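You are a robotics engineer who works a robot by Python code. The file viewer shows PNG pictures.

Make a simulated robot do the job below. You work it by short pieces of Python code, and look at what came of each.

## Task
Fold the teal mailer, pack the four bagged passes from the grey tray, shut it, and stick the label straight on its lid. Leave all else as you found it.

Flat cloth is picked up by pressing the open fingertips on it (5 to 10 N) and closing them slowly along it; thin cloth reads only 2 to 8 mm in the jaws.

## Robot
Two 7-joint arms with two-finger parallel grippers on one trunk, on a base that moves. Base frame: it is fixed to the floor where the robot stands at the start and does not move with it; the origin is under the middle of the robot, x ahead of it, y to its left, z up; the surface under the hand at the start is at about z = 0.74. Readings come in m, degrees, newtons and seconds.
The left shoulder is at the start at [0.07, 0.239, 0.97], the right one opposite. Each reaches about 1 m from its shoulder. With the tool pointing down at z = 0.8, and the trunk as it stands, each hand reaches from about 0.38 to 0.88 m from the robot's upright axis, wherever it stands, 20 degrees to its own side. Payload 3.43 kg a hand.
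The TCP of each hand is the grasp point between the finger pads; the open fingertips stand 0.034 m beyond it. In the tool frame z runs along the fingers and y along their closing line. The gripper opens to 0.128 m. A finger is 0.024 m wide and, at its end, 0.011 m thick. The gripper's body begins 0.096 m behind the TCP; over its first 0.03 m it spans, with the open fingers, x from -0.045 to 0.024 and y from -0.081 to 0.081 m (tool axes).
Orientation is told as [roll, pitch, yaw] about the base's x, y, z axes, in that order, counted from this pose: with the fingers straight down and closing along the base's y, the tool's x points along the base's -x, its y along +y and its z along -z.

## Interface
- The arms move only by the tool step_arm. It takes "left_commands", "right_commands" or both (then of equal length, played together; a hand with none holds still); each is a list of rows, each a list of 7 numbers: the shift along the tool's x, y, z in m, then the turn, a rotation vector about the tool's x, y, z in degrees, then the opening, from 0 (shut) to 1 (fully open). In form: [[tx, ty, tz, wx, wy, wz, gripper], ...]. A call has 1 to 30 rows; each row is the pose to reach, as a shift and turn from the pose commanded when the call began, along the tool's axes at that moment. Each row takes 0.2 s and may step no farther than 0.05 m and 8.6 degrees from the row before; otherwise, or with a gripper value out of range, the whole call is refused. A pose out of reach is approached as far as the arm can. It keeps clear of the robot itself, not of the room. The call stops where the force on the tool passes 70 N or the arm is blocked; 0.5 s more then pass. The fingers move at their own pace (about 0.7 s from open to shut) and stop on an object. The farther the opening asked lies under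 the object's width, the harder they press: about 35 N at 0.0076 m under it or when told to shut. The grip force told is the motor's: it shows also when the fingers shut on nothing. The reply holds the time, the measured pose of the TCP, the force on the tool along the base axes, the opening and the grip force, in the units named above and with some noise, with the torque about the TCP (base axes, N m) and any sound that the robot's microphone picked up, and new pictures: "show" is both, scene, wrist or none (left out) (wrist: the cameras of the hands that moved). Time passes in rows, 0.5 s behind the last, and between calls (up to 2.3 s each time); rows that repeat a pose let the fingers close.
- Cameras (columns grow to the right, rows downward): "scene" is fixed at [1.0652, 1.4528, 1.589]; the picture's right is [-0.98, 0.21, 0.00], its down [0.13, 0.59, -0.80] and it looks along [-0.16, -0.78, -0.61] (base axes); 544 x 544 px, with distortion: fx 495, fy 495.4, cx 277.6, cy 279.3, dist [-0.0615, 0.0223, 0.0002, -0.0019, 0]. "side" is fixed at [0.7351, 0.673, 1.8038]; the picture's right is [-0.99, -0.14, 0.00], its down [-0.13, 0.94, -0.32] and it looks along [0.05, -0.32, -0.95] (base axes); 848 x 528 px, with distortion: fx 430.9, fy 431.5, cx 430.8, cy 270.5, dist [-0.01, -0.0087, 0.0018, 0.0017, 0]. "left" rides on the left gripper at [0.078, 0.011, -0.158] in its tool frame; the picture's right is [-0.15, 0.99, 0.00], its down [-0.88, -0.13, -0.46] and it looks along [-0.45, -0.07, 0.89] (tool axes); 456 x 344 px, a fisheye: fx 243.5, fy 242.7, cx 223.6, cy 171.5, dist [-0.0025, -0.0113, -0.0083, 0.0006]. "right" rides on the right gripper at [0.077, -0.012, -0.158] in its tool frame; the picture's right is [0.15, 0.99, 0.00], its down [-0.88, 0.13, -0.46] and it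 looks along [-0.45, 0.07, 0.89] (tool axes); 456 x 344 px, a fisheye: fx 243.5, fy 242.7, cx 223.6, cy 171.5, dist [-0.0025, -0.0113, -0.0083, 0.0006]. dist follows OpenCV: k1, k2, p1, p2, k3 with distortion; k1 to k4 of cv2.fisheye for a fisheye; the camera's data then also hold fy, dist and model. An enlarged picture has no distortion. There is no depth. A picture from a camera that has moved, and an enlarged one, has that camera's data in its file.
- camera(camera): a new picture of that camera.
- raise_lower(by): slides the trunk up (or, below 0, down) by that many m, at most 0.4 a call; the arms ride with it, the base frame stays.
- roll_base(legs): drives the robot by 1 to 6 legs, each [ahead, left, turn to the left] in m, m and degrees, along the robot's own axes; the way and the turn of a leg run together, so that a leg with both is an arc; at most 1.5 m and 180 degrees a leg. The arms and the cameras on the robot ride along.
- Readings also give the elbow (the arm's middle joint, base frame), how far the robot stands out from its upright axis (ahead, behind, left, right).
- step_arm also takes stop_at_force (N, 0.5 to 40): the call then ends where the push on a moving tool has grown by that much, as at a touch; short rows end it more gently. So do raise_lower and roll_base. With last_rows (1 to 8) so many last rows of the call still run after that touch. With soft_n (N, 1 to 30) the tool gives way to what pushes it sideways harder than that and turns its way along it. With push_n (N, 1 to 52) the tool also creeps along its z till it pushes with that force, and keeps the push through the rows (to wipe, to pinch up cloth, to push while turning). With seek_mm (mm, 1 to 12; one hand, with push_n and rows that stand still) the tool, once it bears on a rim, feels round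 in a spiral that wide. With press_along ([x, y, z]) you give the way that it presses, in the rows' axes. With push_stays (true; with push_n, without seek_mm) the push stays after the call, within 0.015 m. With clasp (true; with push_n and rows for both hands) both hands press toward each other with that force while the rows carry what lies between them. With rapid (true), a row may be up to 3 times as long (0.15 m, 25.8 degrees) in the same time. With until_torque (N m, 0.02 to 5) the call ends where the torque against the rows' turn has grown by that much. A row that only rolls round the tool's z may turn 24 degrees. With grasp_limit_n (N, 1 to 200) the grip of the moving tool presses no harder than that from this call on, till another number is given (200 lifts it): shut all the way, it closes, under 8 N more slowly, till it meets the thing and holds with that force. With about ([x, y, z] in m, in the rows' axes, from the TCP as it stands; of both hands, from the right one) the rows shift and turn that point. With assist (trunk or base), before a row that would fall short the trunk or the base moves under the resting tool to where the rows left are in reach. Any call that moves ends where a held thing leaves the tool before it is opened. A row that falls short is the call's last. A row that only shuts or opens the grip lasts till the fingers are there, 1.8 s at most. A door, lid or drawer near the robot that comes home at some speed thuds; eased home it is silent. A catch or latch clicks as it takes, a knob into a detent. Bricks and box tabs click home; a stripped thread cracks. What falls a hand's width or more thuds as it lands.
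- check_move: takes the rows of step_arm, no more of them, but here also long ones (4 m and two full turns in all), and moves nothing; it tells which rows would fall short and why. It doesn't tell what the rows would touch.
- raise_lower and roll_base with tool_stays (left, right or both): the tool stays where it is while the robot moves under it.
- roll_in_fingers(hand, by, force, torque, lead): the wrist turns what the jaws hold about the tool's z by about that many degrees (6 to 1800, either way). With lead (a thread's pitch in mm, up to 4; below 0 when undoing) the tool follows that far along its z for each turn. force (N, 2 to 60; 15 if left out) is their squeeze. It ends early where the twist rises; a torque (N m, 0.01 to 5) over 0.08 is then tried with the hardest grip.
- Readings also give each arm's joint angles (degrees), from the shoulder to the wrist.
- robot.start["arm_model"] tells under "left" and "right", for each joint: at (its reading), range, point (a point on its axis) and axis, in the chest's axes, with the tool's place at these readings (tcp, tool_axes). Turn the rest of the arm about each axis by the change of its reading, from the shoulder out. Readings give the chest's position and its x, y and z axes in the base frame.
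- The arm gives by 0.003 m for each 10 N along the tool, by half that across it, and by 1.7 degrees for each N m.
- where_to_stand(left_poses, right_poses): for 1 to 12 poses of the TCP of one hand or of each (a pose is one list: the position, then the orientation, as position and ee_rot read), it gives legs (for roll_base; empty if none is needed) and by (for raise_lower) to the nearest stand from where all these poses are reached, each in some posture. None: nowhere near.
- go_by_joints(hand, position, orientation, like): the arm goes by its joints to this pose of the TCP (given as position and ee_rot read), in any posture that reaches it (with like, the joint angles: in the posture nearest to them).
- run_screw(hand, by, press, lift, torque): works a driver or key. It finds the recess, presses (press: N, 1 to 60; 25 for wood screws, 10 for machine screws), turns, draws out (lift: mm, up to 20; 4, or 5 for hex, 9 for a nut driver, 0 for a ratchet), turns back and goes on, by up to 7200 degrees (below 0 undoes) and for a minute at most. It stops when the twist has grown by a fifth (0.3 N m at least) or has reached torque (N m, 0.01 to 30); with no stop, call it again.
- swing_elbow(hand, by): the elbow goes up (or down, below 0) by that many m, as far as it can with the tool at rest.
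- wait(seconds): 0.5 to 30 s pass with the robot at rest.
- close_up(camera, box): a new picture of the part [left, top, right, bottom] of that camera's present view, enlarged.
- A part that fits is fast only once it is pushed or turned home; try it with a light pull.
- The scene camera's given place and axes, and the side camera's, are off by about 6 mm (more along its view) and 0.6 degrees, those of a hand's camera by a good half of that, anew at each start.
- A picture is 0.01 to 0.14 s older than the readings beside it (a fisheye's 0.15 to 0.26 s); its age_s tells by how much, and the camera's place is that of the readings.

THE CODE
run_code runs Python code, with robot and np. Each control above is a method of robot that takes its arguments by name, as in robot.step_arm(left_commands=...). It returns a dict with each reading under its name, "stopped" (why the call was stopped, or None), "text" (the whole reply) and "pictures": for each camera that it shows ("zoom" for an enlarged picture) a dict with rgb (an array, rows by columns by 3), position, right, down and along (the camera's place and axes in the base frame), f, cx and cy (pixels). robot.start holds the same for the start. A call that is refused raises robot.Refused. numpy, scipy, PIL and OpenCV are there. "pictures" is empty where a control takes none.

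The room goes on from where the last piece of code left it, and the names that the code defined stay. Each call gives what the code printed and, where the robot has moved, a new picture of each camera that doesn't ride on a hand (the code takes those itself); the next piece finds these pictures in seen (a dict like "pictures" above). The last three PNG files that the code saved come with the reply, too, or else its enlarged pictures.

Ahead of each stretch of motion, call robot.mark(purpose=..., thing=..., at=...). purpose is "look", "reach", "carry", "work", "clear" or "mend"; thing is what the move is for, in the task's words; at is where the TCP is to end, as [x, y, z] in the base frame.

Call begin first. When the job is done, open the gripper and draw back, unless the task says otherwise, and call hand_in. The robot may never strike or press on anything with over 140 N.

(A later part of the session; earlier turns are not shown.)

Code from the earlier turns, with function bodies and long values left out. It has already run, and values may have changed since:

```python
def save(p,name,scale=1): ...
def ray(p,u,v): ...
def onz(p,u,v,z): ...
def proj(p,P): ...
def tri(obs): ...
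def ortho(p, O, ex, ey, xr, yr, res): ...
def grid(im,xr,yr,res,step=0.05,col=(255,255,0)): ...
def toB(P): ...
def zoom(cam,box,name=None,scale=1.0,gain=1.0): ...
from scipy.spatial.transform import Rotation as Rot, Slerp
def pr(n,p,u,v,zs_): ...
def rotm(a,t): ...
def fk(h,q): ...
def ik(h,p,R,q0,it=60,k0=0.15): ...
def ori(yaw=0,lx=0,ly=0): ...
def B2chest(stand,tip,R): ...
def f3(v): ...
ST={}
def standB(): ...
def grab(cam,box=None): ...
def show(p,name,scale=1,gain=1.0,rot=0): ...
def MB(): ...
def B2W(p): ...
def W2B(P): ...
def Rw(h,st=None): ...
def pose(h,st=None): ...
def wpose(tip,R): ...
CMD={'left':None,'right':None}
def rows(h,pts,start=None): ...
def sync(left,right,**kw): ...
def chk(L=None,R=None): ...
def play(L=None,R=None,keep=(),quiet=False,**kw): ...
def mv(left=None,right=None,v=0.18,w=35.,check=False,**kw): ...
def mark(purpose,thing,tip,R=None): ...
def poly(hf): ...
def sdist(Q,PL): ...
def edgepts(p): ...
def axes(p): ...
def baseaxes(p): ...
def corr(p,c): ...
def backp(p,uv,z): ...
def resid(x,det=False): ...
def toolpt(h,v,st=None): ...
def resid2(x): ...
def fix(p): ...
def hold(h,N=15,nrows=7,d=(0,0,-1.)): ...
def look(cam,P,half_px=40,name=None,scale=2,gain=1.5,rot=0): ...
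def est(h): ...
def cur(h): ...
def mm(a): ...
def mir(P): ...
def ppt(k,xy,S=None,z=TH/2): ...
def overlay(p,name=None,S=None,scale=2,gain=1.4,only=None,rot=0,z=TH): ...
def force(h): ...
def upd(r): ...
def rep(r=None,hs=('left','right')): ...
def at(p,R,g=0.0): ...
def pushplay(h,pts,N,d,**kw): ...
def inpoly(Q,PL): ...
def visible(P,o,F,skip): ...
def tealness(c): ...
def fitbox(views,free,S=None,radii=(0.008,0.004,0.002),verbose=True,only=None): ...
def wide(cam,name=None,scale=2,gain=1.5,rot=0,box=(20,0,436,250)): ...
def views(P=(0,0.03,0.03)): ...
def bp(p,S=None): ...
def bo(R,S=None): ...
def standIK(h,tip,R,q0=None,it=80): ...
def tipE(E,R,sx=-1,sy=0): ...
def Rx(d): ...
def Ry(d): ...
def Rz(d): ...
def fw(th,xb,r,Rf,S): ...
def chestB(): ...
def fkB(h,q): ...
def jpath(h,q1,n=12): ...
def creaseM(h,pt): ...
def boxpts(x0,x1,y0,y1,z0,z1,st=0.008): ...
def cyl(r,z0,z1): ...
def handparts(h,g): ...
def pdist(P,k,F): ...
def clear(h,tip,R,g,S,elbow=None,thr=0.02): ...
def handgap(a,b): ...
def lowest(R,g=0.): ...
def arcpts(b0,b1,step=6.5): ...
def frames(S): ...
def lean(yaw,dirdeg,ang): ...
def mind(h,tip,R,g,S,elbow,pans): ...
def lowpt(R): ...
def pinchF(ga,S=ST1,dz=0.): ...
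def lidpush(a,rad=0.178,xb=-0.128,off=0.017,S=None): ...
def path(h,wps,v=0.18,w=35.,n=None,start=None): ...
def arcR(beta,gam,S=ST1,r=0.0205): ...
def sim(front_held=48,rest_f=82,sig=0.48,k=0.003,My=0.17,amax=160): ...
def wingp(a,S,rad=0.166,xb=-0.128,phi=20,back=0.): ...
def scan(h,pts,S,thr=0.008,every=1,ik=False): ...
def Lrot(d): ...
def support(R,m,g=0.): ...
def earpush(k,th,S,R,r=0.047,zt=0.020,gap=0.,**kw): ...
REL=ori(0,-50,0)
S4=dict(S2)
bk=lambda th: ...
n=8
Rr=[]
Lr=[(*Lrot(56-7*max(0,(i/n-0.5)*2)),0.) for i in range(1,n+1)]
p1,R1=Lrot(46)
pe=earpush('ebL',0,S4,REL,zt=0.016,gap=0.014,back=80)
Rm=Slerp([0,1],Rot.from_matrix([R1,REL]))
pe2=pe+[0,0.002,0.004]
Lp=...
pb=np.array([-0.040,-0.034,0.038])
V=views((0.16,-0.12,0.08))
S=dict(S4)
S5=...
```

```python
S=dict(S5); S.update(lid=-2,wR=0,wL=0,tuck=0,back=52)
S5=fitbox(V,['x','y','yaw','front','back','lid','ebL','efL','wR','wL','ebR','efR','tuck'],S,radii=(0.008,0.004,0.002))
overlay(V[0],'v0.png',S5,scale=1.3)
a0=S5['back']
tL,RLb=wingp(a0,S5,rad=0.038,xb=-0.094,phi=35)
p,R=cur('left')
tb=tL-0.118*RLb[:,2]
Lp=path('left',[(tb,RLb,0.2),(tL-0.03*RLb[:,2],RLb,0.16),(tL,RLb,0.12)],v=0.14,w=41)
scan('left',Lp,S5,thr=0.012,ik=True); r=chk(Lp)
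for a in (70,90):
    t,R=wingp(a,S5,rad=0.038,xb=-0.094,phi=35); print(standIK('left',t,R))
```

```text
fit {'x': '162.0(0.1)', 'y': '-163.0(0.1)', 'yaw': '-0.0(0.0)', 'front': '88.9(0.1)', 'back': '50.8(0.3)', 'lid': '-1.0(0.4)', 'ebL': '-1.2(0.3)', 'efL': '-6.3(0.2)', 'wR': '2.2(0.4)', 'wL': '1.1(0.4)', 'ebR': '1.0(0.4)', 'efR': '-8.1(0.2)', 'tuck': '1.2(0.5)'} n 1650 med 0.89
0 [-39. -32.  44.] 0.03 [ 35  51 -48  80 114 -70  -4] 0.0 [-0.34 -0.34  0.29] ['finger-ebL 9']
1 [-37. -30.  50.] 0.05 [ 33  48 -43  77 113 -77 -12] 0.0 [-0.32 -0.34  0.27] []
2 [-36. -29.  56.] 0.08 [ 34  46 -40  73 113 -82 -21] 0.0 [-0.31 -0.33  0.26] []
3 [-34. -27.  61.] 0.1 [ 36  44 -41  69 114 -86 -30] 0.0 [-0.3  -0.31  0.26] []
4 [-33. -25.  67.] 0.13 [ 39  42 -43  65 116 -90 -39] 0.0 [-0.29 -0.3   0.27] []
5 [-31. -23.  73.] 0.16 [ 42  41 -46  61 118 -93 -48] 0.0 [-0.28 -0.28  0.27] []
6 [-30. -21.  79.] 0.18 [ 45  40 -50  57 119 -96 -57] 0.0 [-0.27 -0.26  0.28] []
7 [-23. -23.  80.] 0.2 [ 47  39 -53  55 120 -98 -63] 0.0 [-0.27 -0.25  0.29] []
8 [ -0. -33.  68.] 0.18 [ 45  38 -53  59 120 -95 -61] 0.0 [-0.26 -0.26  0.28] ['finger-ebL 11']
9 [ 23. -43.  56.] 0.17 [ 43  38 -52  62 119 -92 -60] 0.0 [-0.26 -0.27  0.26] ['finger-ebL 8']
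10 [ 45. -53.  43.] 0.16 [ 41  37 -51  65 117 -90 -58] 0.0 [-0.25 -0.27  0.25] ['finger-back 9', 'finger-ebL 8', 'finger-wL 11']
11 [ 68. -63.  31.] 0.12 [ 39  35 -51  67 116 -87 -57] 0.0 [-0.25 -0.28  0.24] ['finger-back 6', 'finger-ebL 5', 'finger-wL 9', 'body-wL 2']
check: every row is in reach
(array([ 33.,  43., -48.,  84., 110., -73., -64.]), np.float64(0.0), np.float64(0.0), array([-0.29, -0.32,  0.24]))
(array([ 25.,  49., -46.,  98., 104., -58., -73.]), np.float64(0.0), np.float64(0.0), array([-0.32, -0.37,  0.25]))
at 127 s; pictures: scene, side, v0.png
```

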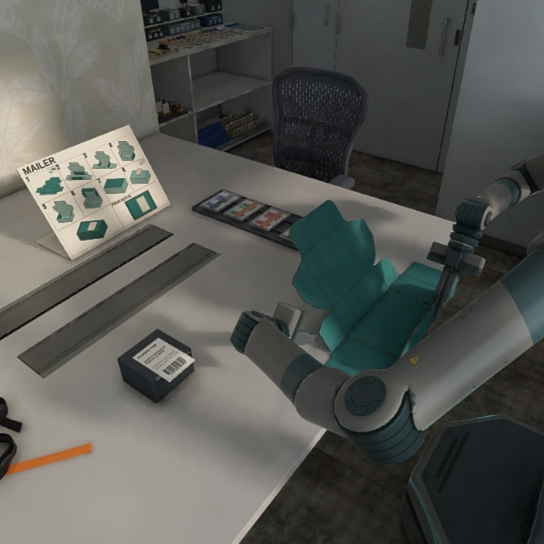

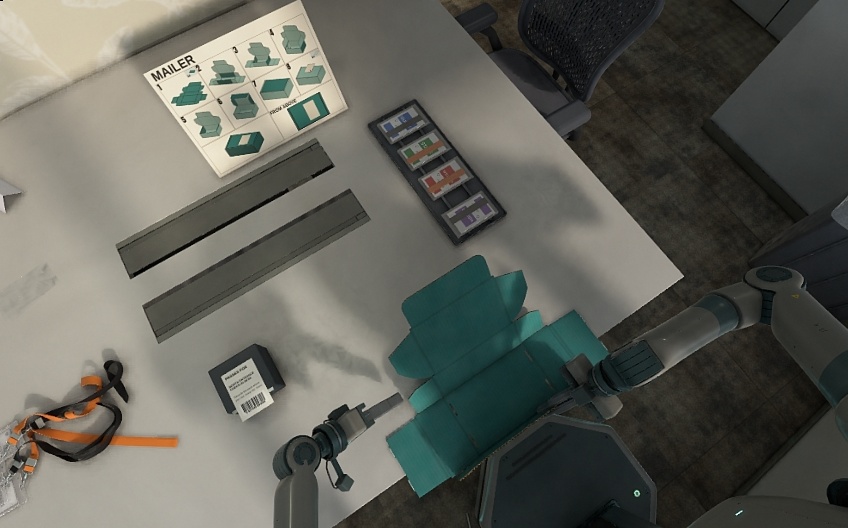

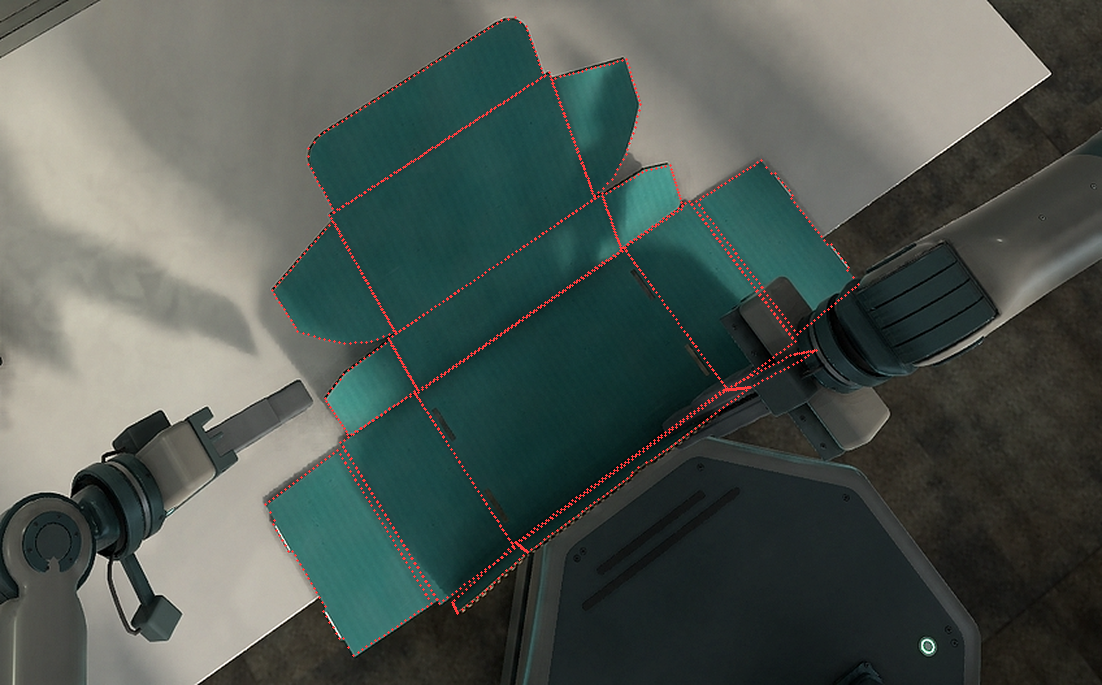

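```python
for phi,xb,rad in [(25,-0.094,0.036),(20,-0.092,0.038),(20,-0.094,0.036),(25,-0.098,0.036)]:
    t,R=wingp(a0,S5,rad=rad,xb=xb,phi=phi); q,e,er,el=standIK('left',t,R); print(phi,xb,clear('left',t,R,0.12,S5,el,0.018),el, (t[2]+lowest(R,0.12)).round(4))
    t,R=wingp(90,S5,rad=rad,xb=xb,phi=phi); S=dict(S5); S['back']=90; q,e,er,el=standIK('left',t,R); print('   ',q,el,clear('left',t,R,0.02,S,el,0.018))
```

```text
25 -0.094 ['finger-back 6', 'finger-ebL 5', 'finger-table 9', 'body-table 9', 'cam-table 3'] [-0.25 -0.31  0.22] 0.0091
    [ 18.  44. -36.  91. 112. -64. -85.] [-0.3  -0.4   0.21] ['finger-back 0', 'finger-ebL -1', 'finger-wL 17']
20 -0.092 ['finger-back 6', 'finger-ebL 5', 'body-table 2', 'cam-table -10'] [-0.24 -0.32  0.2 ] 0.0104
    [ 16.  41. -31.  88. 114. -68. -89.] [-0.28 -0.4   0.19] ['finger-back 0', 'finger-ebL -1', 'cam-table 9']
20 -0.094 ['finger-back 6', 'finger-ebL 5', 'finger-table 9', 'body-table 0', 'cam-table -11'] [-0.24 -0.32  0.2 ] 0.0088
    [ 16.  41. -31.  87. 114. -68. -89.] [-0.28 -0.4   0.19] ['finger-back 0', 'finger-ebL -1', 'cam-table 7']
25 -0.098 ['finger-back 6', 'finger-ebL 5', 'finger-table 9', 'body-table 9', 'cam-table 3'] [-0.25 -0.31  0.22] 0.0091
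    [ 18.  44. -35.  91. 112. -64. -85.] [-0.3  -0.4   0.21] ['finger-back 0', 'finger-ebL -1']
at 127 s; pictures: none, as the robot has not moved
```

```python
for phi,xb,rad in [(30,-0.098,0.036),(30,-0.100,0.038),(32,-0.100,0.034),(35,-0.102,0.034),(28,-0.096,0.040),(33,-0.099,0.032)]:
    t,R=wingp(a0,S5,rad=rad,xb=xb,phi=phi); q,e,er,el=standIK('left',t,R); print(phi,xb,rad,clear('left',t,R,0.12,S5,el,0.018),el, (t[2]+lowest(R,0.12)).round(4), (handparts('left',0.12)['cam']@R.T+t)[:,2].min().round(3))
```

```text
30 -0.098 0.036 ['finger-back 6', 'finger-ebL 5', 'finger-wL 16', 'finger-table 10', 'body-wL 11'] [-0.25 -0.29  0.23] 0.0095 0.017
30 -0.1 0.038 ['finger-back 6', 'finger-ebL 5', 'finger-wL 15', 'body-wL 12'] [-0.25 -0.29  0.23] 0.0111 0.019
32 -0.1 0.034 ['finger-back 6', 'finger-ebL 5', 'finger-wL 17', 'finger-table 8', 'body-wL 9'] [-0.25 -0.29  0.23] 0.0081 0.021
35 -0.102 0.034 ['finger-back 6', 'finger-ebL 5', 'finger-wL 15', 'finger-table 8', 'body-wL 5'] [-0.25 -0.28  0.24] 0.0084 0.03
28 -0.096 0.04 ['finger-back 6', 'finger-lid 17', 'finger-ebL 5', 'finger-wL 13', 'body-wL 12'] [-0.25 -0.3   0.22] 0.0125 0.015
33 -0.099 0.032 ['finger-back 6', 'finger-ebL 5', 'finger-wL 17', 'finger-table 7', 'body-wL 7'] [-0.25 -0.29  0.24] 0.0067 0.023
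at 127 s; pictures: none, as the robot has not moved
```

```python
tL,RLb=wingp(a0,S5,rad=0.037,xb=-0.097,phi=30)
tL=tL+[0,0,0.001]
tb=tL-0.116*RLb[:,2]
Lp=path('left',[(tb,RLb,0.22),(tL-0.04*RLb[:,2],RLb,0.2),(tL,RLb,0.13)],v=0.14,w=41)
scan('left',Lp,S5,thr=0.008)
mark('reach','back wall of the teal mailer',tL,RLb)
r=play(L=Lp+[(tL,RLb,0.)],keep=['left']); rep(None,['right'])
if np.linalg.norm(force('left'))<10 and ST['left_grip_width']>0.0015:
    p,R=CMD['right']; mark('clear','front wall of the teal mailer',p,R)
    play(R=[(p,R,0.35)],keep=['right']); rep(None,['left'])
V=views((0.16,-0.12,0.08))
S=dict(S5); S.update(front=78)
S6=fitbox(V,['x','y','yaw','front','back','efL','efR'],S,radii=(0.012,0.008,0.004,0.002))
overlay(V[0],'v0.png',S6,scale=1.3); overlay(V[3],'v3.png',S6); overlay(V[2],'v2.png',S6)
```

```text
0 [-39. -33.  43.] 0.03  []
1 [-39. -32.  48.] 0.06  []
2 [-38. -31.  53.] 0.09  []
3 [-38. -30.  58.] 0.11  []
4 [-37. -29.  63.] 0.14  []
5 [-36. -28.  68.] 0.17  []
6 [-36. -28.  72.] 0.2  []
7 [-29. -29.  73.] 0.22  []
8 [ -6. -38.  63.] 0.21  []
9 [ 18. -46.  52.] 0.2  []
10 [ 41. -55.  42.] 0.18  []
11 [ 65. -64.  31.] 0.13  ['finger-back 6', 'finger-ebL 5']
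t 130.5 stopped: None
  L tip [ 65.6 -62.9  30.6] z [ 0.867 -0.318 -0.383] y [ 0.004  0.773 -0.634] F [ 1.2 -0.9  1.7] M [-0.11  0.03  0.01] w 0.0024 34.9 q [ 37  38 -52  68 122 -84 -59] elb [-0.26 -0.29  0.24]
  R tip [ 215.3 -240.6   22.3] z [-0.571  0.002 -0.821] y [-0.001 -1.    -0.001] F [ 0.2  0.6 -0.2] M [ 0.05  0.1  -0.02] w 0.0024 34.6 q [ 37  39 -79 130  47 -62  -6] elb [ 0.7  -0.3   0.23]
t 131.3 stopped: None
  R tip [ 215.4 -240.6   23.5] z [-0.571  0.    -0.821] y [-0. -1. -0.] F [-0.2  0.1 -0.1] M [ 0.01  0.03 -0.01] w 0.0452 0.0 q [ 37  39 -79 130  47 -62  -6] elb [ 0.7  -0.3   0.23]
  L tip [ 65.6 -62.7  30.6] z [ 0.867 -0.318 -0.383] y [ 0.004  0.773 -0.634] F [ 0.6 -0.9  1.4] M [-0.11  0.01 -0.02] w 0.0024 35.2 q [ 37  38 -52  68 122 -84 -59] elb [-0.26 -0.29  0.24]
fit {'x': '162.2(0.1)', 'y': '-163.1(0.1)', 'yaw': '0.1(0.0)', 'front': '77.6(0.1)', 'back': '50.7(0.0)', 'efL': '-6.1(0.4)', 'efR': '-8.4(0.3)'} n 1297 med 0.83
at 131 s; pictures: scene, side, v0.png, v3.png, v2.png
```

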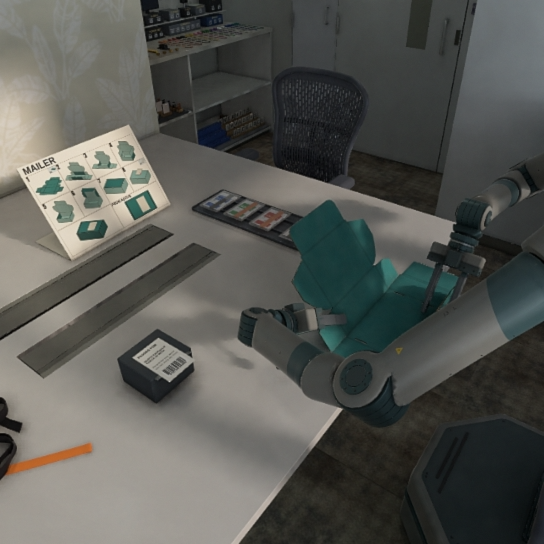

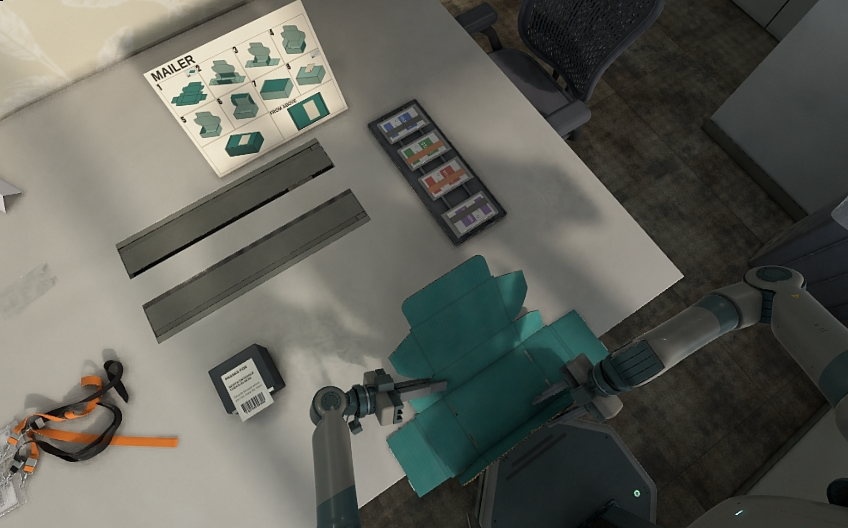

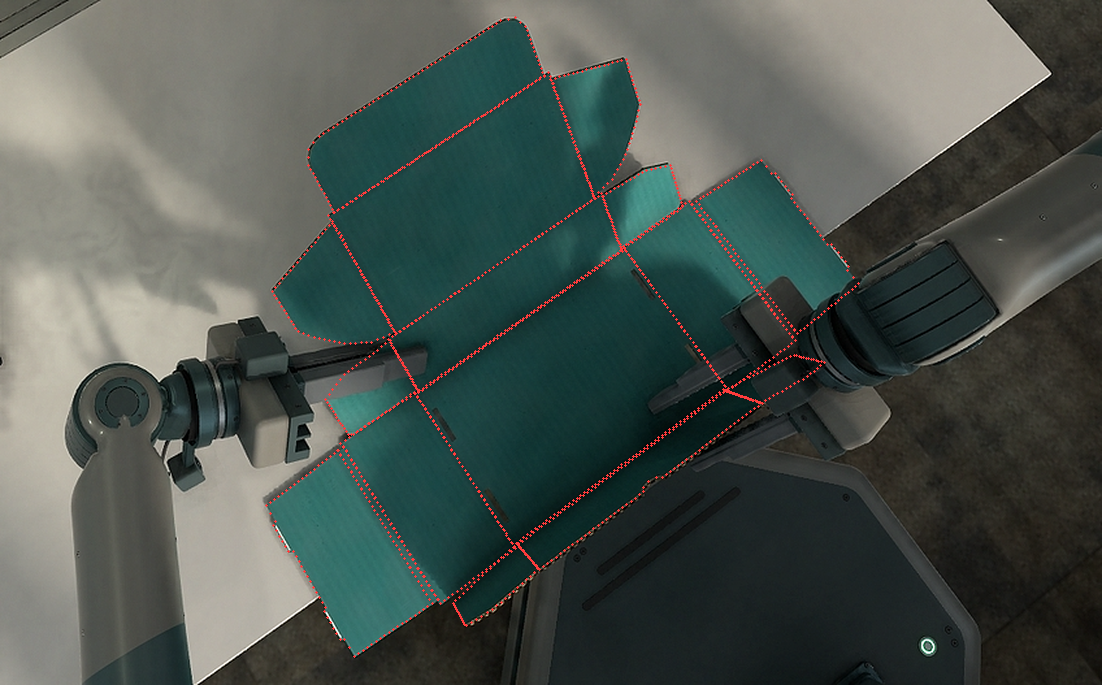

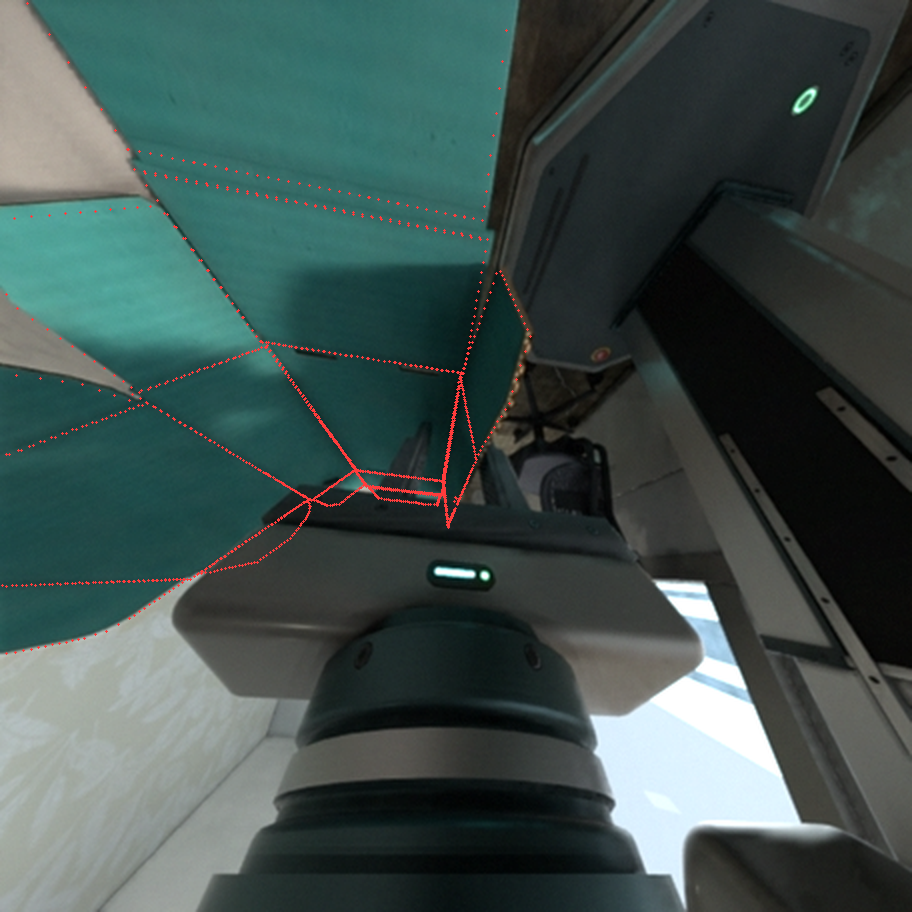

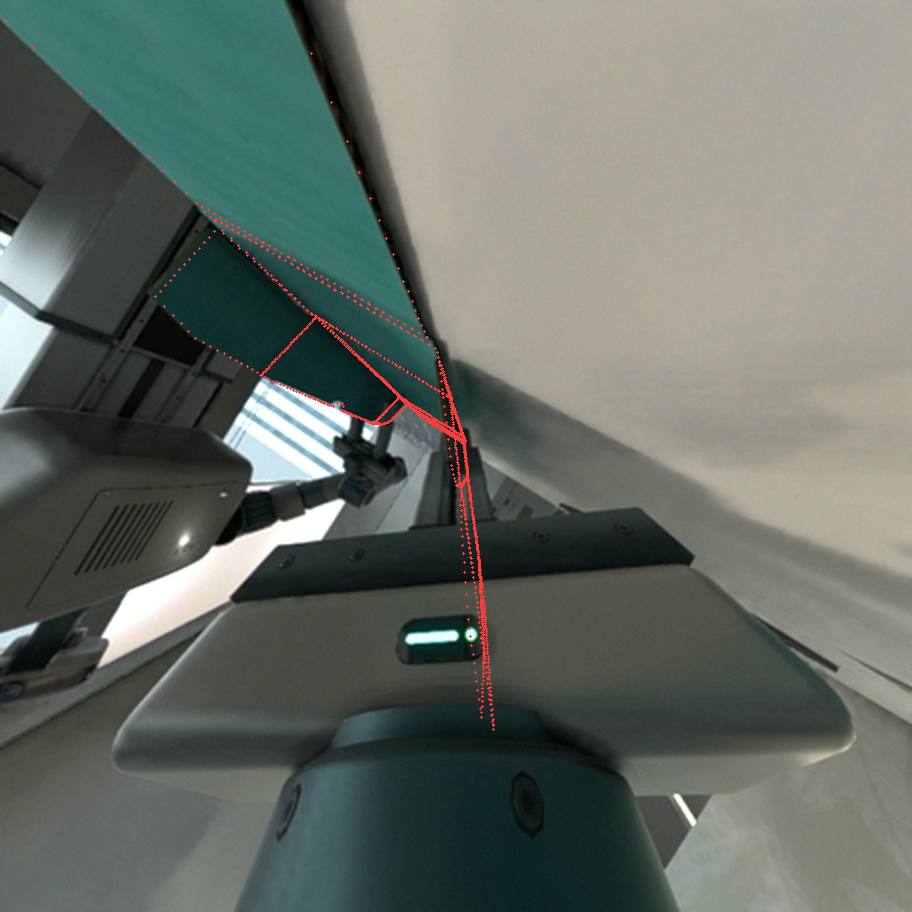

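```python
def suppt(R,m,g=0.):
    w=0.064*g+0.011; c=[R@np.array([sx*.012,sy*w,0]) for sx in(-1,1) for sy in(-1,1)]; d=np.array([-(x@m) for x in c])
    wt=np.exp((d-d.max())/0.002); return d.max(),(np.array(c)*wt[:,None]).sum(0)/wt.sum()
def earpush(k,th,S,R,r=0.050,ztip=0.018,gap=0.,**kw):
    S=dict(S); S.update(kw); S[k]=th; Re,te=frames(S)[k]
    sx=-1 if k[2]=='L' else 1; sy=1 if k[1]=='b' else -1
    m=-Re[:,2]; d,c=suppt(R,m); hd=Re[:,1]*sy
    P=Re@np.array([sx*(0.114+r),sy*0.076,0])+te
    c2=c.copy(); tip=P-c2; tip=tip+m*(d+gap-(tip-P)@m)
    return tip+hd*(ztip-tip[2])/hd[2]
RER=ori(0,50,0)
S7=dict(S6); S7.update(back=89.5,lid=0,ebR=0,ebL=0,wR=0,wL=0,tuck=0)
pL,RL=est('left'); Hb=bp((0,0.076,0.0015),S6)
def Lrot(d):
    A=Rx(d); return Hb+A@(pL-Hb),A@RL
pR,RR=cur('right')
pe=earpush('ebR',0,S7,RER,gap=0.012)
Rm=Slerp([0,1],Rot.from_matrix([RR,RER]))
B0=bp((0,0,0),S7)
Rp=path('right',[(pR-0.088*RR[:,2],RR,0.35),(B0+[0.19,-0.02,0.10],Rm(0.4).as_matrix(),0.),(B0+[0.215,0.075,0.045],Rm(0.85).as_matrix(),0.),(B0+[0.205,0.103,0.022],RER,0.),(pe,RER,0.)],v=0.18,w=41)
scan('right',Rp,S7,thr=0.02,ik=True)
ths=[0,15,30,45,60,75,90,105,120,135,150]
for th in ths:
    p=earpush('ebR',th,S7,RER); S=dict(S7); S.update(ebR=th); q,e,er,el=standIK('right',p,RER,np.array([30,45,-70,110,100,-60,-40.]))
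    print(th,((p-B0)*1000).round(),q,e,el,clear('right',p,RER,0,S,el,0.015))
Rq=path('right',[(earpush('ebR',th,S7,RER),RER,0.) for th in ths],v=0.1,start=Rp[-1][:2])
r=chk(None,Rp+Rq)
```

```text
0 [ 234. -239.   52.] 0.35 [ 39  41 -76 133  52 -63  -7] 0.0 [ 0.72 -0.3   0.25] ['finger-front 5', 'finger-efR 9']
1 [ 255. -239.   81.] 0.35 [ 41  45 -75 137  56 -64  -6] 0.0 [ 0.74 -0.3   0.27] ['finger-front 5', 'finger-efR 10']
2 [ 274. -233.   96.] 0.31 [ 43  48 -73 137  61 -63  -5] 0.0 [ 0.76 -0.31  0.29] ['finger-front 13', 'finger-efR 14']
3 [ 294. -221.   97.] 0.23 [ 42  51 -71 135  67 -60  -4] 0.0 [ 0.78 -0.32  0.3 ] []
4 [ 313. -208.   98.] 0.16 [ 42  54 -69 132  73 -58  -3] 0.0 [ 0.79 -0.33  0.31] []
5 [ 332. -196.   99.] 0.08 [ 41  57 -67 129  79 -56  -2] 0.0 [ 0.8  -0.34  0.32] []
6 [ 352. -184.  100.] 0.0 [ 40  59 -65 126  85 -55  -1] 0.0 [ 0.81 -0.35  0.33] []
7 [ 357. -165.   90.] 0.0 [ 39  58 -63 122  88 -55   1] 0.0 [ 0.81 -0.35  0.32] []
8 [ 362. -146.   79.] 0.0 [ 37  57 -61 117  92 -55   3] 0.0 [ 0.8  -0.35  0.31] []
9 [ 367. -128.   68.] 0.0 [ 36  55 -59 112  94 -56   6] 0.0 [ 0.8  -0.35  0.3 ] []
10 [ 372. -109.   57.] 0.0 [ 34  53 -57 108  97 -57   9] 0.0 [ 0.79 -0.35  0.29] ['finger-ebR 20']
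11 [377. -91.  46.] 0.0 [ 33  51 -54 103  98 -58  12] 0.0 [ 0.78 -0.35  0.28] ['finger-ebR 18']
12 [372. -74.  33.] 0.0 [ 31  49 -52  99  98 -59  17] 0.0 [ 0.77 -0.35  0.26] ['finger-ebR 16']
13 [361. -60.  21.] 0.0 [ 30  46 -50  95  97 -59  22] 0.0 [ 0.75 -0.34  0.24] ['finger-ebR 14', 'finger-oR 19', 'finger-sR 20', 'finger-iR 19']
14 [326. -61.  18.] 0.0 [ 30  42 -50  96  93 -58  26] 0.0 [ 0.73 -0.33  0.23] ['finger-ebR 10', 'finger-oR 13', 'finger-table 10']
0 [164.  90.  18.] [ 37.  47. -63.  98.  98. -49.  26.] 0.0 [ 0.75 -0.32  0.26] ['finger-ebR -1', 'finger-oR 7', 'finger-table 10']
15 [168.  77.  18.] [ 36.  48. -64. 101.  98. -48.  27.] 0.0 [ 0.76 -0.33  0.27] ['finger-ebR 0', 'finger-oR 7', 'finger-table 10']
30 [165.  65.  18.] [ 35.  49. -64. 103.  97. -47.  28.] 0.0 [ 0.76 -0.33  0.27] ['finger-ebR 0', 'finger-oR 7', 'finger-table 10']
45 [157.  54.  18.] [ 35.  49. -65. 105.  95. -46.  31.] 0.0 [ 0.77 -0.34  0.27] ['finger-ebR 0', 'finger-oR 7', 'finger-table 10']
60 [147.  46.  18.] [ 35.  49. -66. 106.  92. -45.  33.] 0.0 [ 0.76 -0.34  0.26] ['finger-ebR 0', 'finger-oR 7', 'finger-table 10']
75 [136.  40.  18.] [ 35.  48. -66. 108.  90. -45.  36.] 0.0 [ 0.76 -0.33  0.26] ['finger-ebR 0', 'finger-oR 7', 'finger-table 10']
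90 [123.  27.  18.] [ 34.  48. -67. 110.  86. -44.  39.] 0.0 [ 0.76 -0.34  0.26] ['finger-base 13', 'finger-ebR 0', 'finger-oR 7', 'finger-table 10']
105 [110.  17.  18.] [ 33.  47. -67. 111.  83. -43.  43.] 0.0 [ 0.75 -0.34  0.25] ['finger-base 7', 'finger-ebR 0', 'finger-oR 7', 'finger-table 10']
120 [97. 20. 18.] [ 34.  45. -68. 111.  82. -44.  44.] 0.0 [ 0.74 -0.33  0.25] ['finger-base 7', 'finger-ebR 0', 'finger-oR 13', 'finger-table 10']
135 [87. 28. 18.] [ 35.  43. -68. 110.  81. -44.  45.] 0.0 [ 0.73 -0.32  0.24] ['finger-base 7', 'finger-ebR 0', 'finger-table 10', 'body-wR 12']
150 [78. 38. 18.] [ 36.  42. -68. 108.  81. -45.  45.] 0.0 [ 0.72 -0.31  0.24] ['finger-base 7', 'finger-ebR 0', 'finger-table 10', 'body-wR 5']
check: every row is in reach
at 131 s; pictures: scene, side
```

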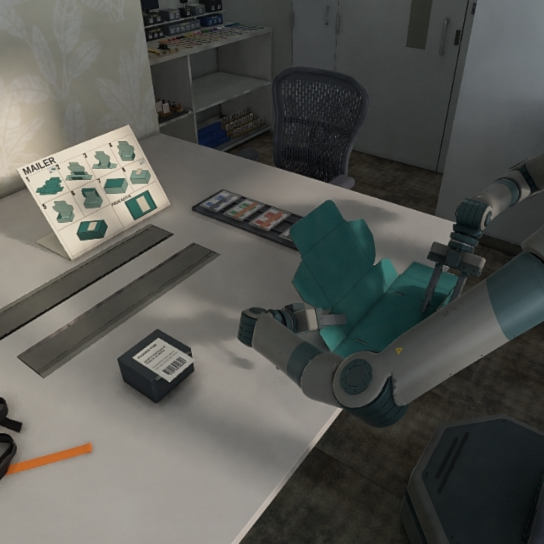

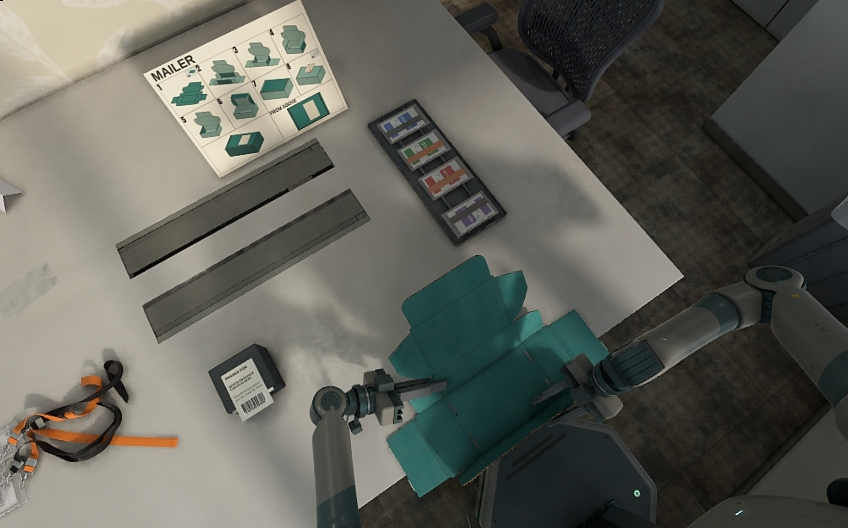

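```python
RER=ori(0,55,0)
pe=earpush('ebR',0,S7,RER,gap=0.014,ztip=0.019)
Rm=Slerp([0,1],Rot.from_matrix([RR,RER]))
Rp=path('right',[(pR-0.088*RR[:,2]+[0,-0.004,0],RR,0.35),(B0+[0.19,-0.02,0.10],Rm(0.4).as_matrix(),0.),(B0+[0.217,0.075,0.045],Rm(0.85).as_matrix(),0.),(B0+[0.207,0.105,0.023],RER,0.),(pe,RER,0.)],v=0.18,w=41)
CMD['left']=None
Lr=[(*Lrot(38.8*min(1,(i+1)/7)),0.) for i in range(len(Rp))]
mark('reach','back right ear of the teal mailer',pe,RER)
r=play(Lr,Rp,keep=['left','right'])
V=views((0.2,-0.12,0.08))
S8=fitbox(V,['x','y','yaw','front','back','lid','ebR','efR','wR'],S7,radii=(0.008,0.004,0.002))
overlay(V[0],'v0.png',S8,scale=1.3); overlay(V[3],'v3.png',S8)
```

```text
t 134.8 stopped: None
  L tip [ 66.7 -85.6  40.5] z [ 0.869 -0.006 -0.495] y [ 0.004  1.    -0.004] F [-1.1  0.1  5.2] M [ 0.    0.08 -0.02] w 0.0024 35.6 q [ 23  49 -44  96 110 -58 -80] elb [-0.32 -0.38  0.24]
  R tip [327.  -60.1  19.5] z [-0.82  -0.003 -0.572] y [-0.572  0.002  0.82 ] F [-1.3 -0.4 -0.1] M [0.02 0.02 0.01] w 0.0 24.4 q [ 39  48 -67  95 110 -46  16] elb [ 0.76 -0.31  0.27]
fit {'x': '162.8(0.2)', 'y': '-163.6(0.1)', 'yaw': '-0.3(0.0)', 'front': '77.7(0.1)', 'back': '88.6(0.3)', 'lid': '0.8(0.4)', 'ebR': '-1.7(0.4)', 'efR': '-4.5(0.3)', 'wR': '0.9(0.3)'} n 1287 med 1.03
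at 135 s; pictures: scene, side, v0.png, v3.png
```

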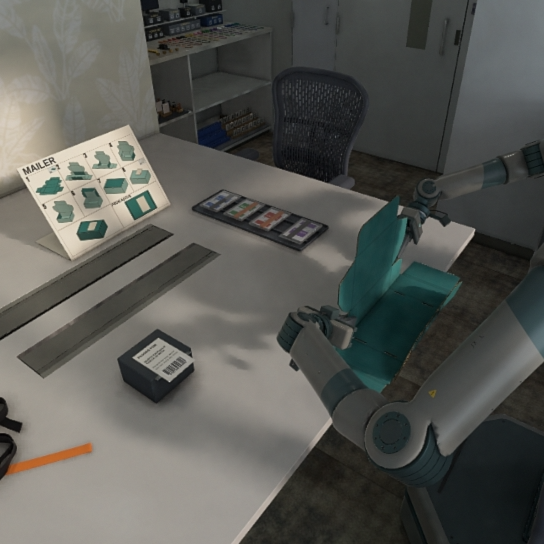

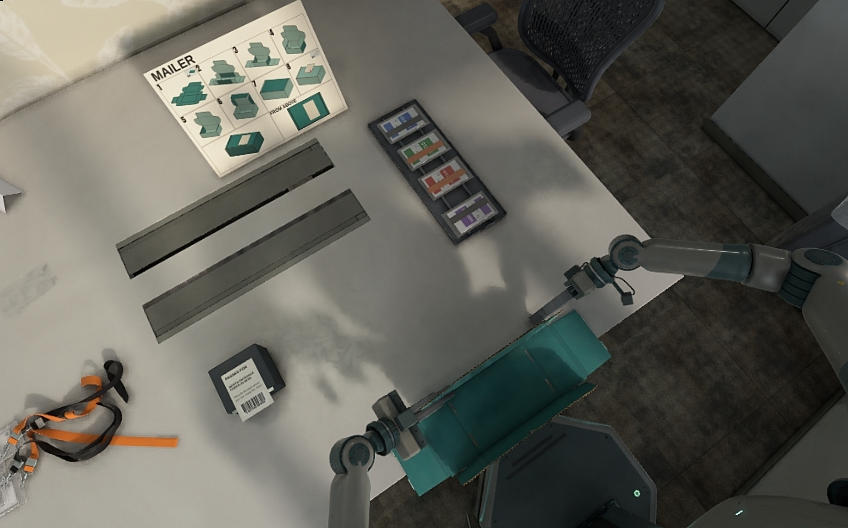

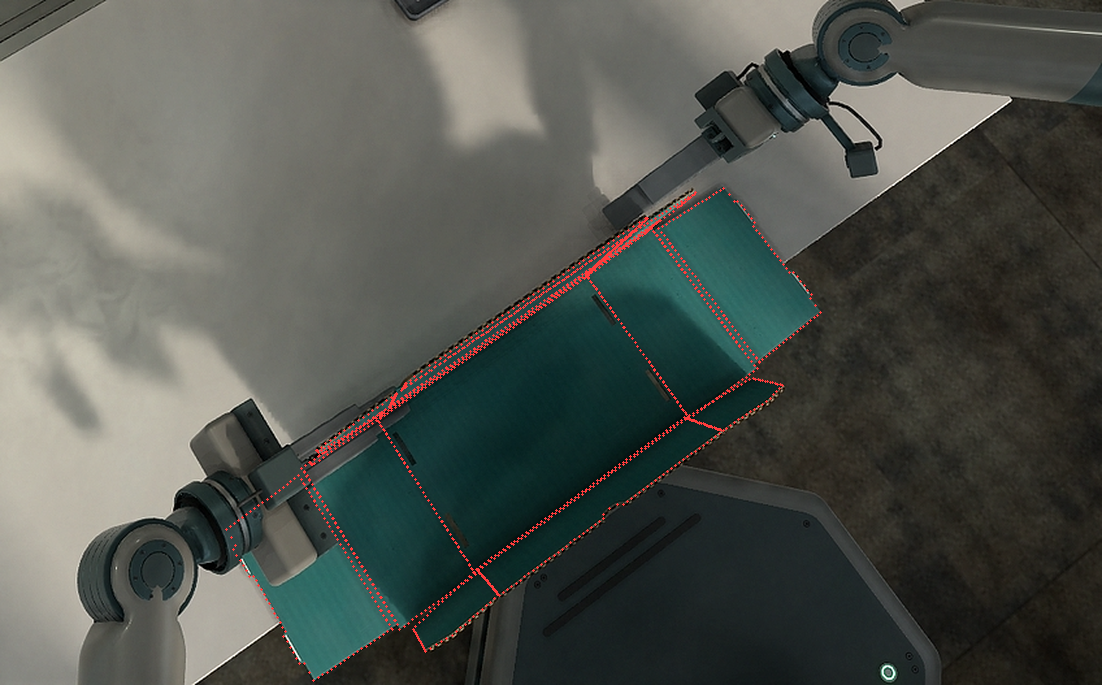

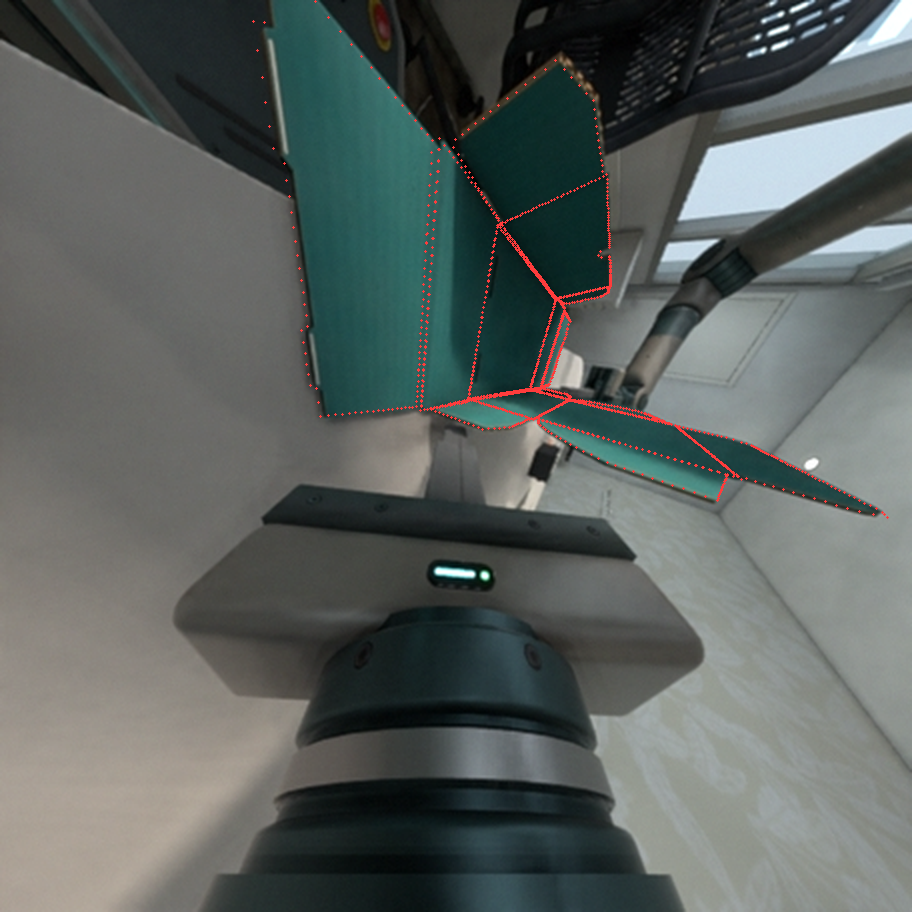

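```python
S8['ebR']=0
wp=[(earpush('ebR',th,S8,RER,ztip=0.019,r=0.050),RER,0.) for th in [10,30,50,70,105,120,135,147]]
mark('work','back right ear of the teal mailer',wp[-1][0],RER)
r=play(R=path('right',wp,v=0.075),keep=['right']); rep(None,['left'])
V=views((0.2,-0.12,0.08)); S=dict(S8); S['ebR']=140
S9=fitbox(V,['x','y','yaw','back','ebR'],S,radii=(0.008,0.004,0.002))
overlay(V[0],'v0.png',S9,scale=1.3); overlay(V[3],'v3.png',S9)
```

```text
t 138.0 stopped: None
  R tip [ 241.1 -129.3   18.1] z [-0.82  -0.002 -0.572] y [-0.572  0.001  0.82 ] F [ 0.7 -0.7  0.4] M [-0.    0.03  0.01] w 0.0 24.7 q [ 38  45 -74 107  91 -36  36] elb [ 0.74 -0.31  0.26]
  L tip [ 65.8 -84.9  40.9] z [ 0.868 -0.006 -0.497] y [ 0.004  1.    -0.005] F [-0.2 -0.2  3.6] M [-0.06  0.19  0.06] w 0.0024 35.2 q [ 23  49 -44  96 110 -58 -80] elb [-0.32 -0.38  0.24]
fit {'x': '161.6(0.1)', 'y': '-164.2(0.1)', 'yaw': '-0.3(0.0)', 'back': '88.6(0.0)', 'ebR': '145.0(0.4)'} n 1228 med 1.13
at 138 s; pictures: scene, side, v0.png, v3.png
```

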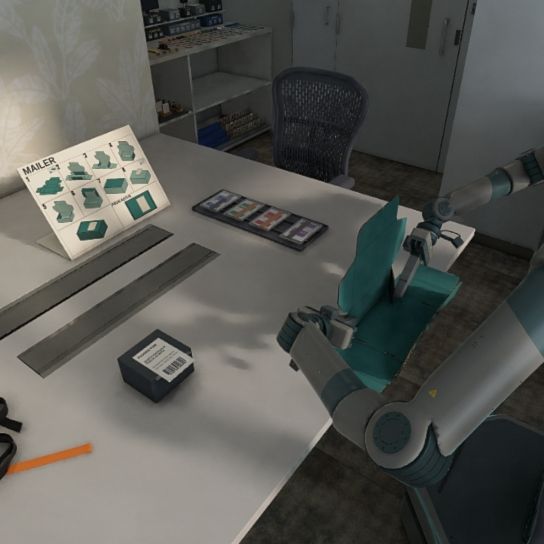

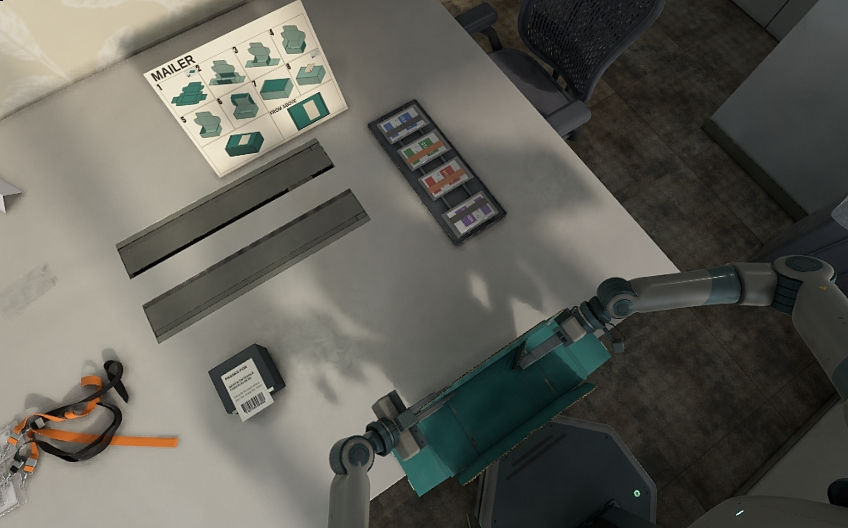

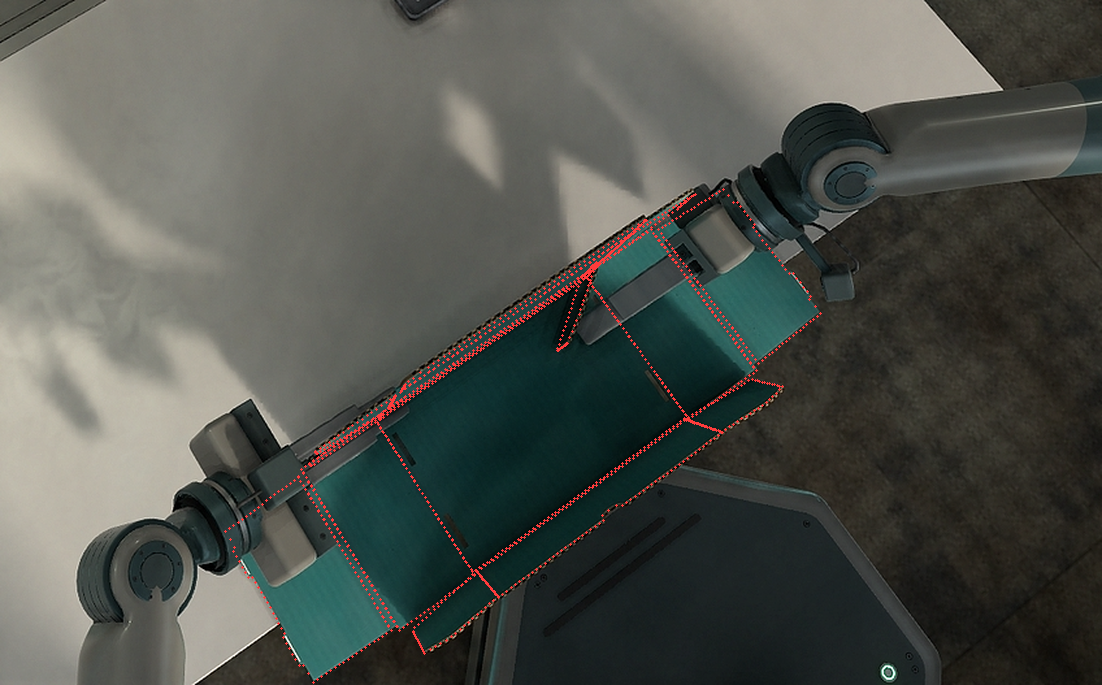

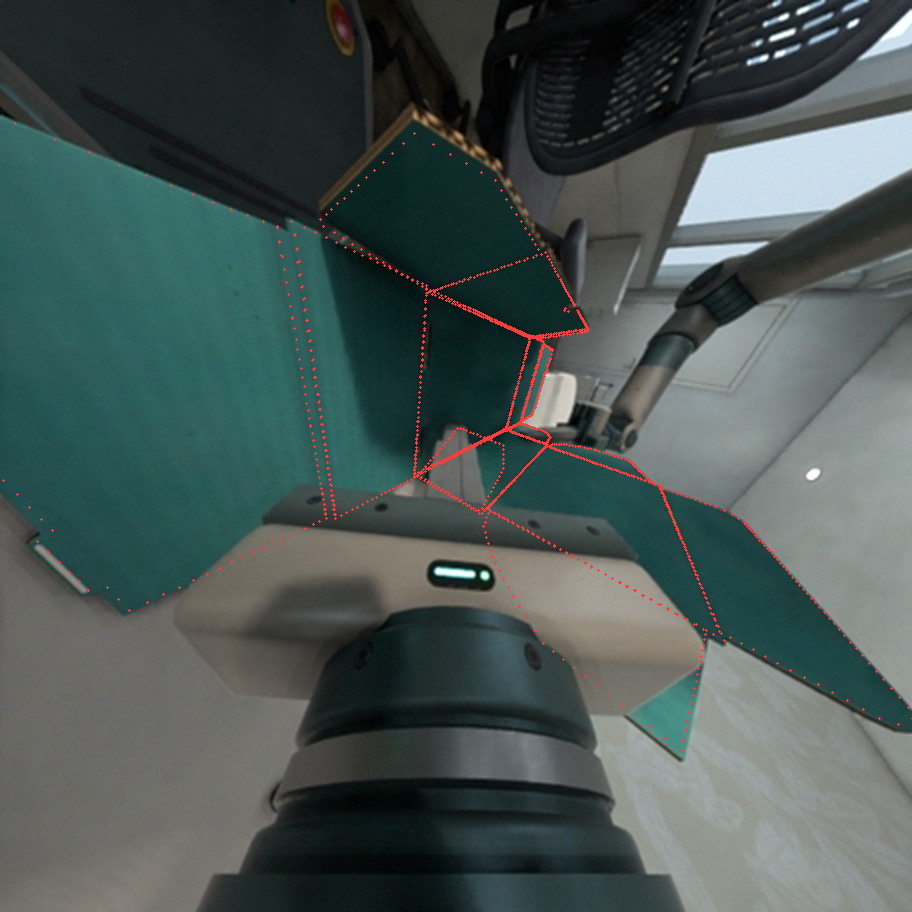

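```python
p1=earpush('ebR',156,S9,RER,ztip=0.019,r=0.052)
S=dict(S9); S['ebR']=156; print(clear('right',p1,RER,0,S,None,0.015))
B0=bp((0,0,0),S9)
S=dict(S9); S['ebR']=85
pf=earpush('efR',-5,S,RER,gap=0.012,ztip=0.019,r=0.052); print((pf-B0)*1000)
Rp=path('right',[(p1,RER,0.,0.04)])+[(p1,RER,0.)]
Rq=path('right',[(B0+[0.125,0.018,0.022],RER,0.,0.09),(B0+[0.211,-0.060,0.022],RER,0.),(B0+[0.209,-0.108,0.020],RER,0.),(pf,RER,0.)],v=0.16,start=(p1,RER))
scan('right',Rq,S,thr=0.012)
mark('work','back right ear of the teal mailer',p1,RER); play(R=Rp,keep=['right'])
mark('reach','front right ear of the teal mailer',pf,RER); play(R=Rq,keep=['right'])
V=views((0.2,-0.14,0.08)); S['ebR']=80
S10=fitbox(V,['x','y','yaw','back','ebR','front','efR'],S,radii=(0.016,0.008,0.004,0.002))
overlay(V[0],'v0.png',S10,scale=1.3); overlay(V[3],'v3.png',S10)
```

```text
['finger-base 7', 'finger-ebR 0', 'finger-table 10', 'body-wR 10']
[ 167.727  -112.7943   19.    ]
0 [ 250. -130.   20.] 0.0  ['finger-base 8', 'finger-ebR -1']
1 [ 266. -137.   21.] 0.0  ['finger-base 9', 'finger-ebR -1', 'finger-oR 11']
2 [ 282. -144.   22.] 0.0  ['finger-ebR -1', 'finger-oR 10']
3 [ 302. -160.   22.] 0.0  ['finger-oR 10']
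4 [ 325. -181.   22.] 0.0  ['finger-oR 10']
5 [ 348. -202.   22.] 0.0  ['finger-oR 10', 'finger-sR 10']
6 [ 371. -222.   22.] 0.0  ['finger-iR 10']
7 [ 371. -252.   21.] 0.0  ['finger-iR 9']
8 [ 360. -273.   20.] 0.0  ['finger-efR 9']
9 [ 329. -277.   19.] 0.0  ['finger-efR 4']
t 139.0 stopped: None
  R tip [ 234.3 -122.5   18. ] z [-0.817 -0.002 -0.576] y [-0.576  0.001  0.817] F [ 1.4 -0.5 -0.3] M [-0.   -0.04  0.01] w 0.0 24.5 q [ 38  44 -74 106  91 -36  37] elb [ 0.73 -0.3   0.25]
t 141.6 stopped: None
  R tip [ 330.  -277.4   19.1] z [-0.818  0.001 -0.575] y [-0.575  0.003  0.818] F [ 0.1  1.1 -0.4] M [ 0.01 -0.03 -0.02] w 0.0 24.4 q [ 24  63 -75 125  86 -26  33] elb [ 0.83 -0.42  0.31]
fit {'x': '163.0(0.2)', 'y': '-164.3(0.1)', 'yaw': '-0.4(0.0)', 'back': '88.4(0.0)', 'ebR': '79.3(0.5)', 'front': '77.7(0.1)', 'efR': '-5.1(0.3)'} n 1275 med 0.99
at 142 s; pictures: scene, side, v0.png, v3.png
```

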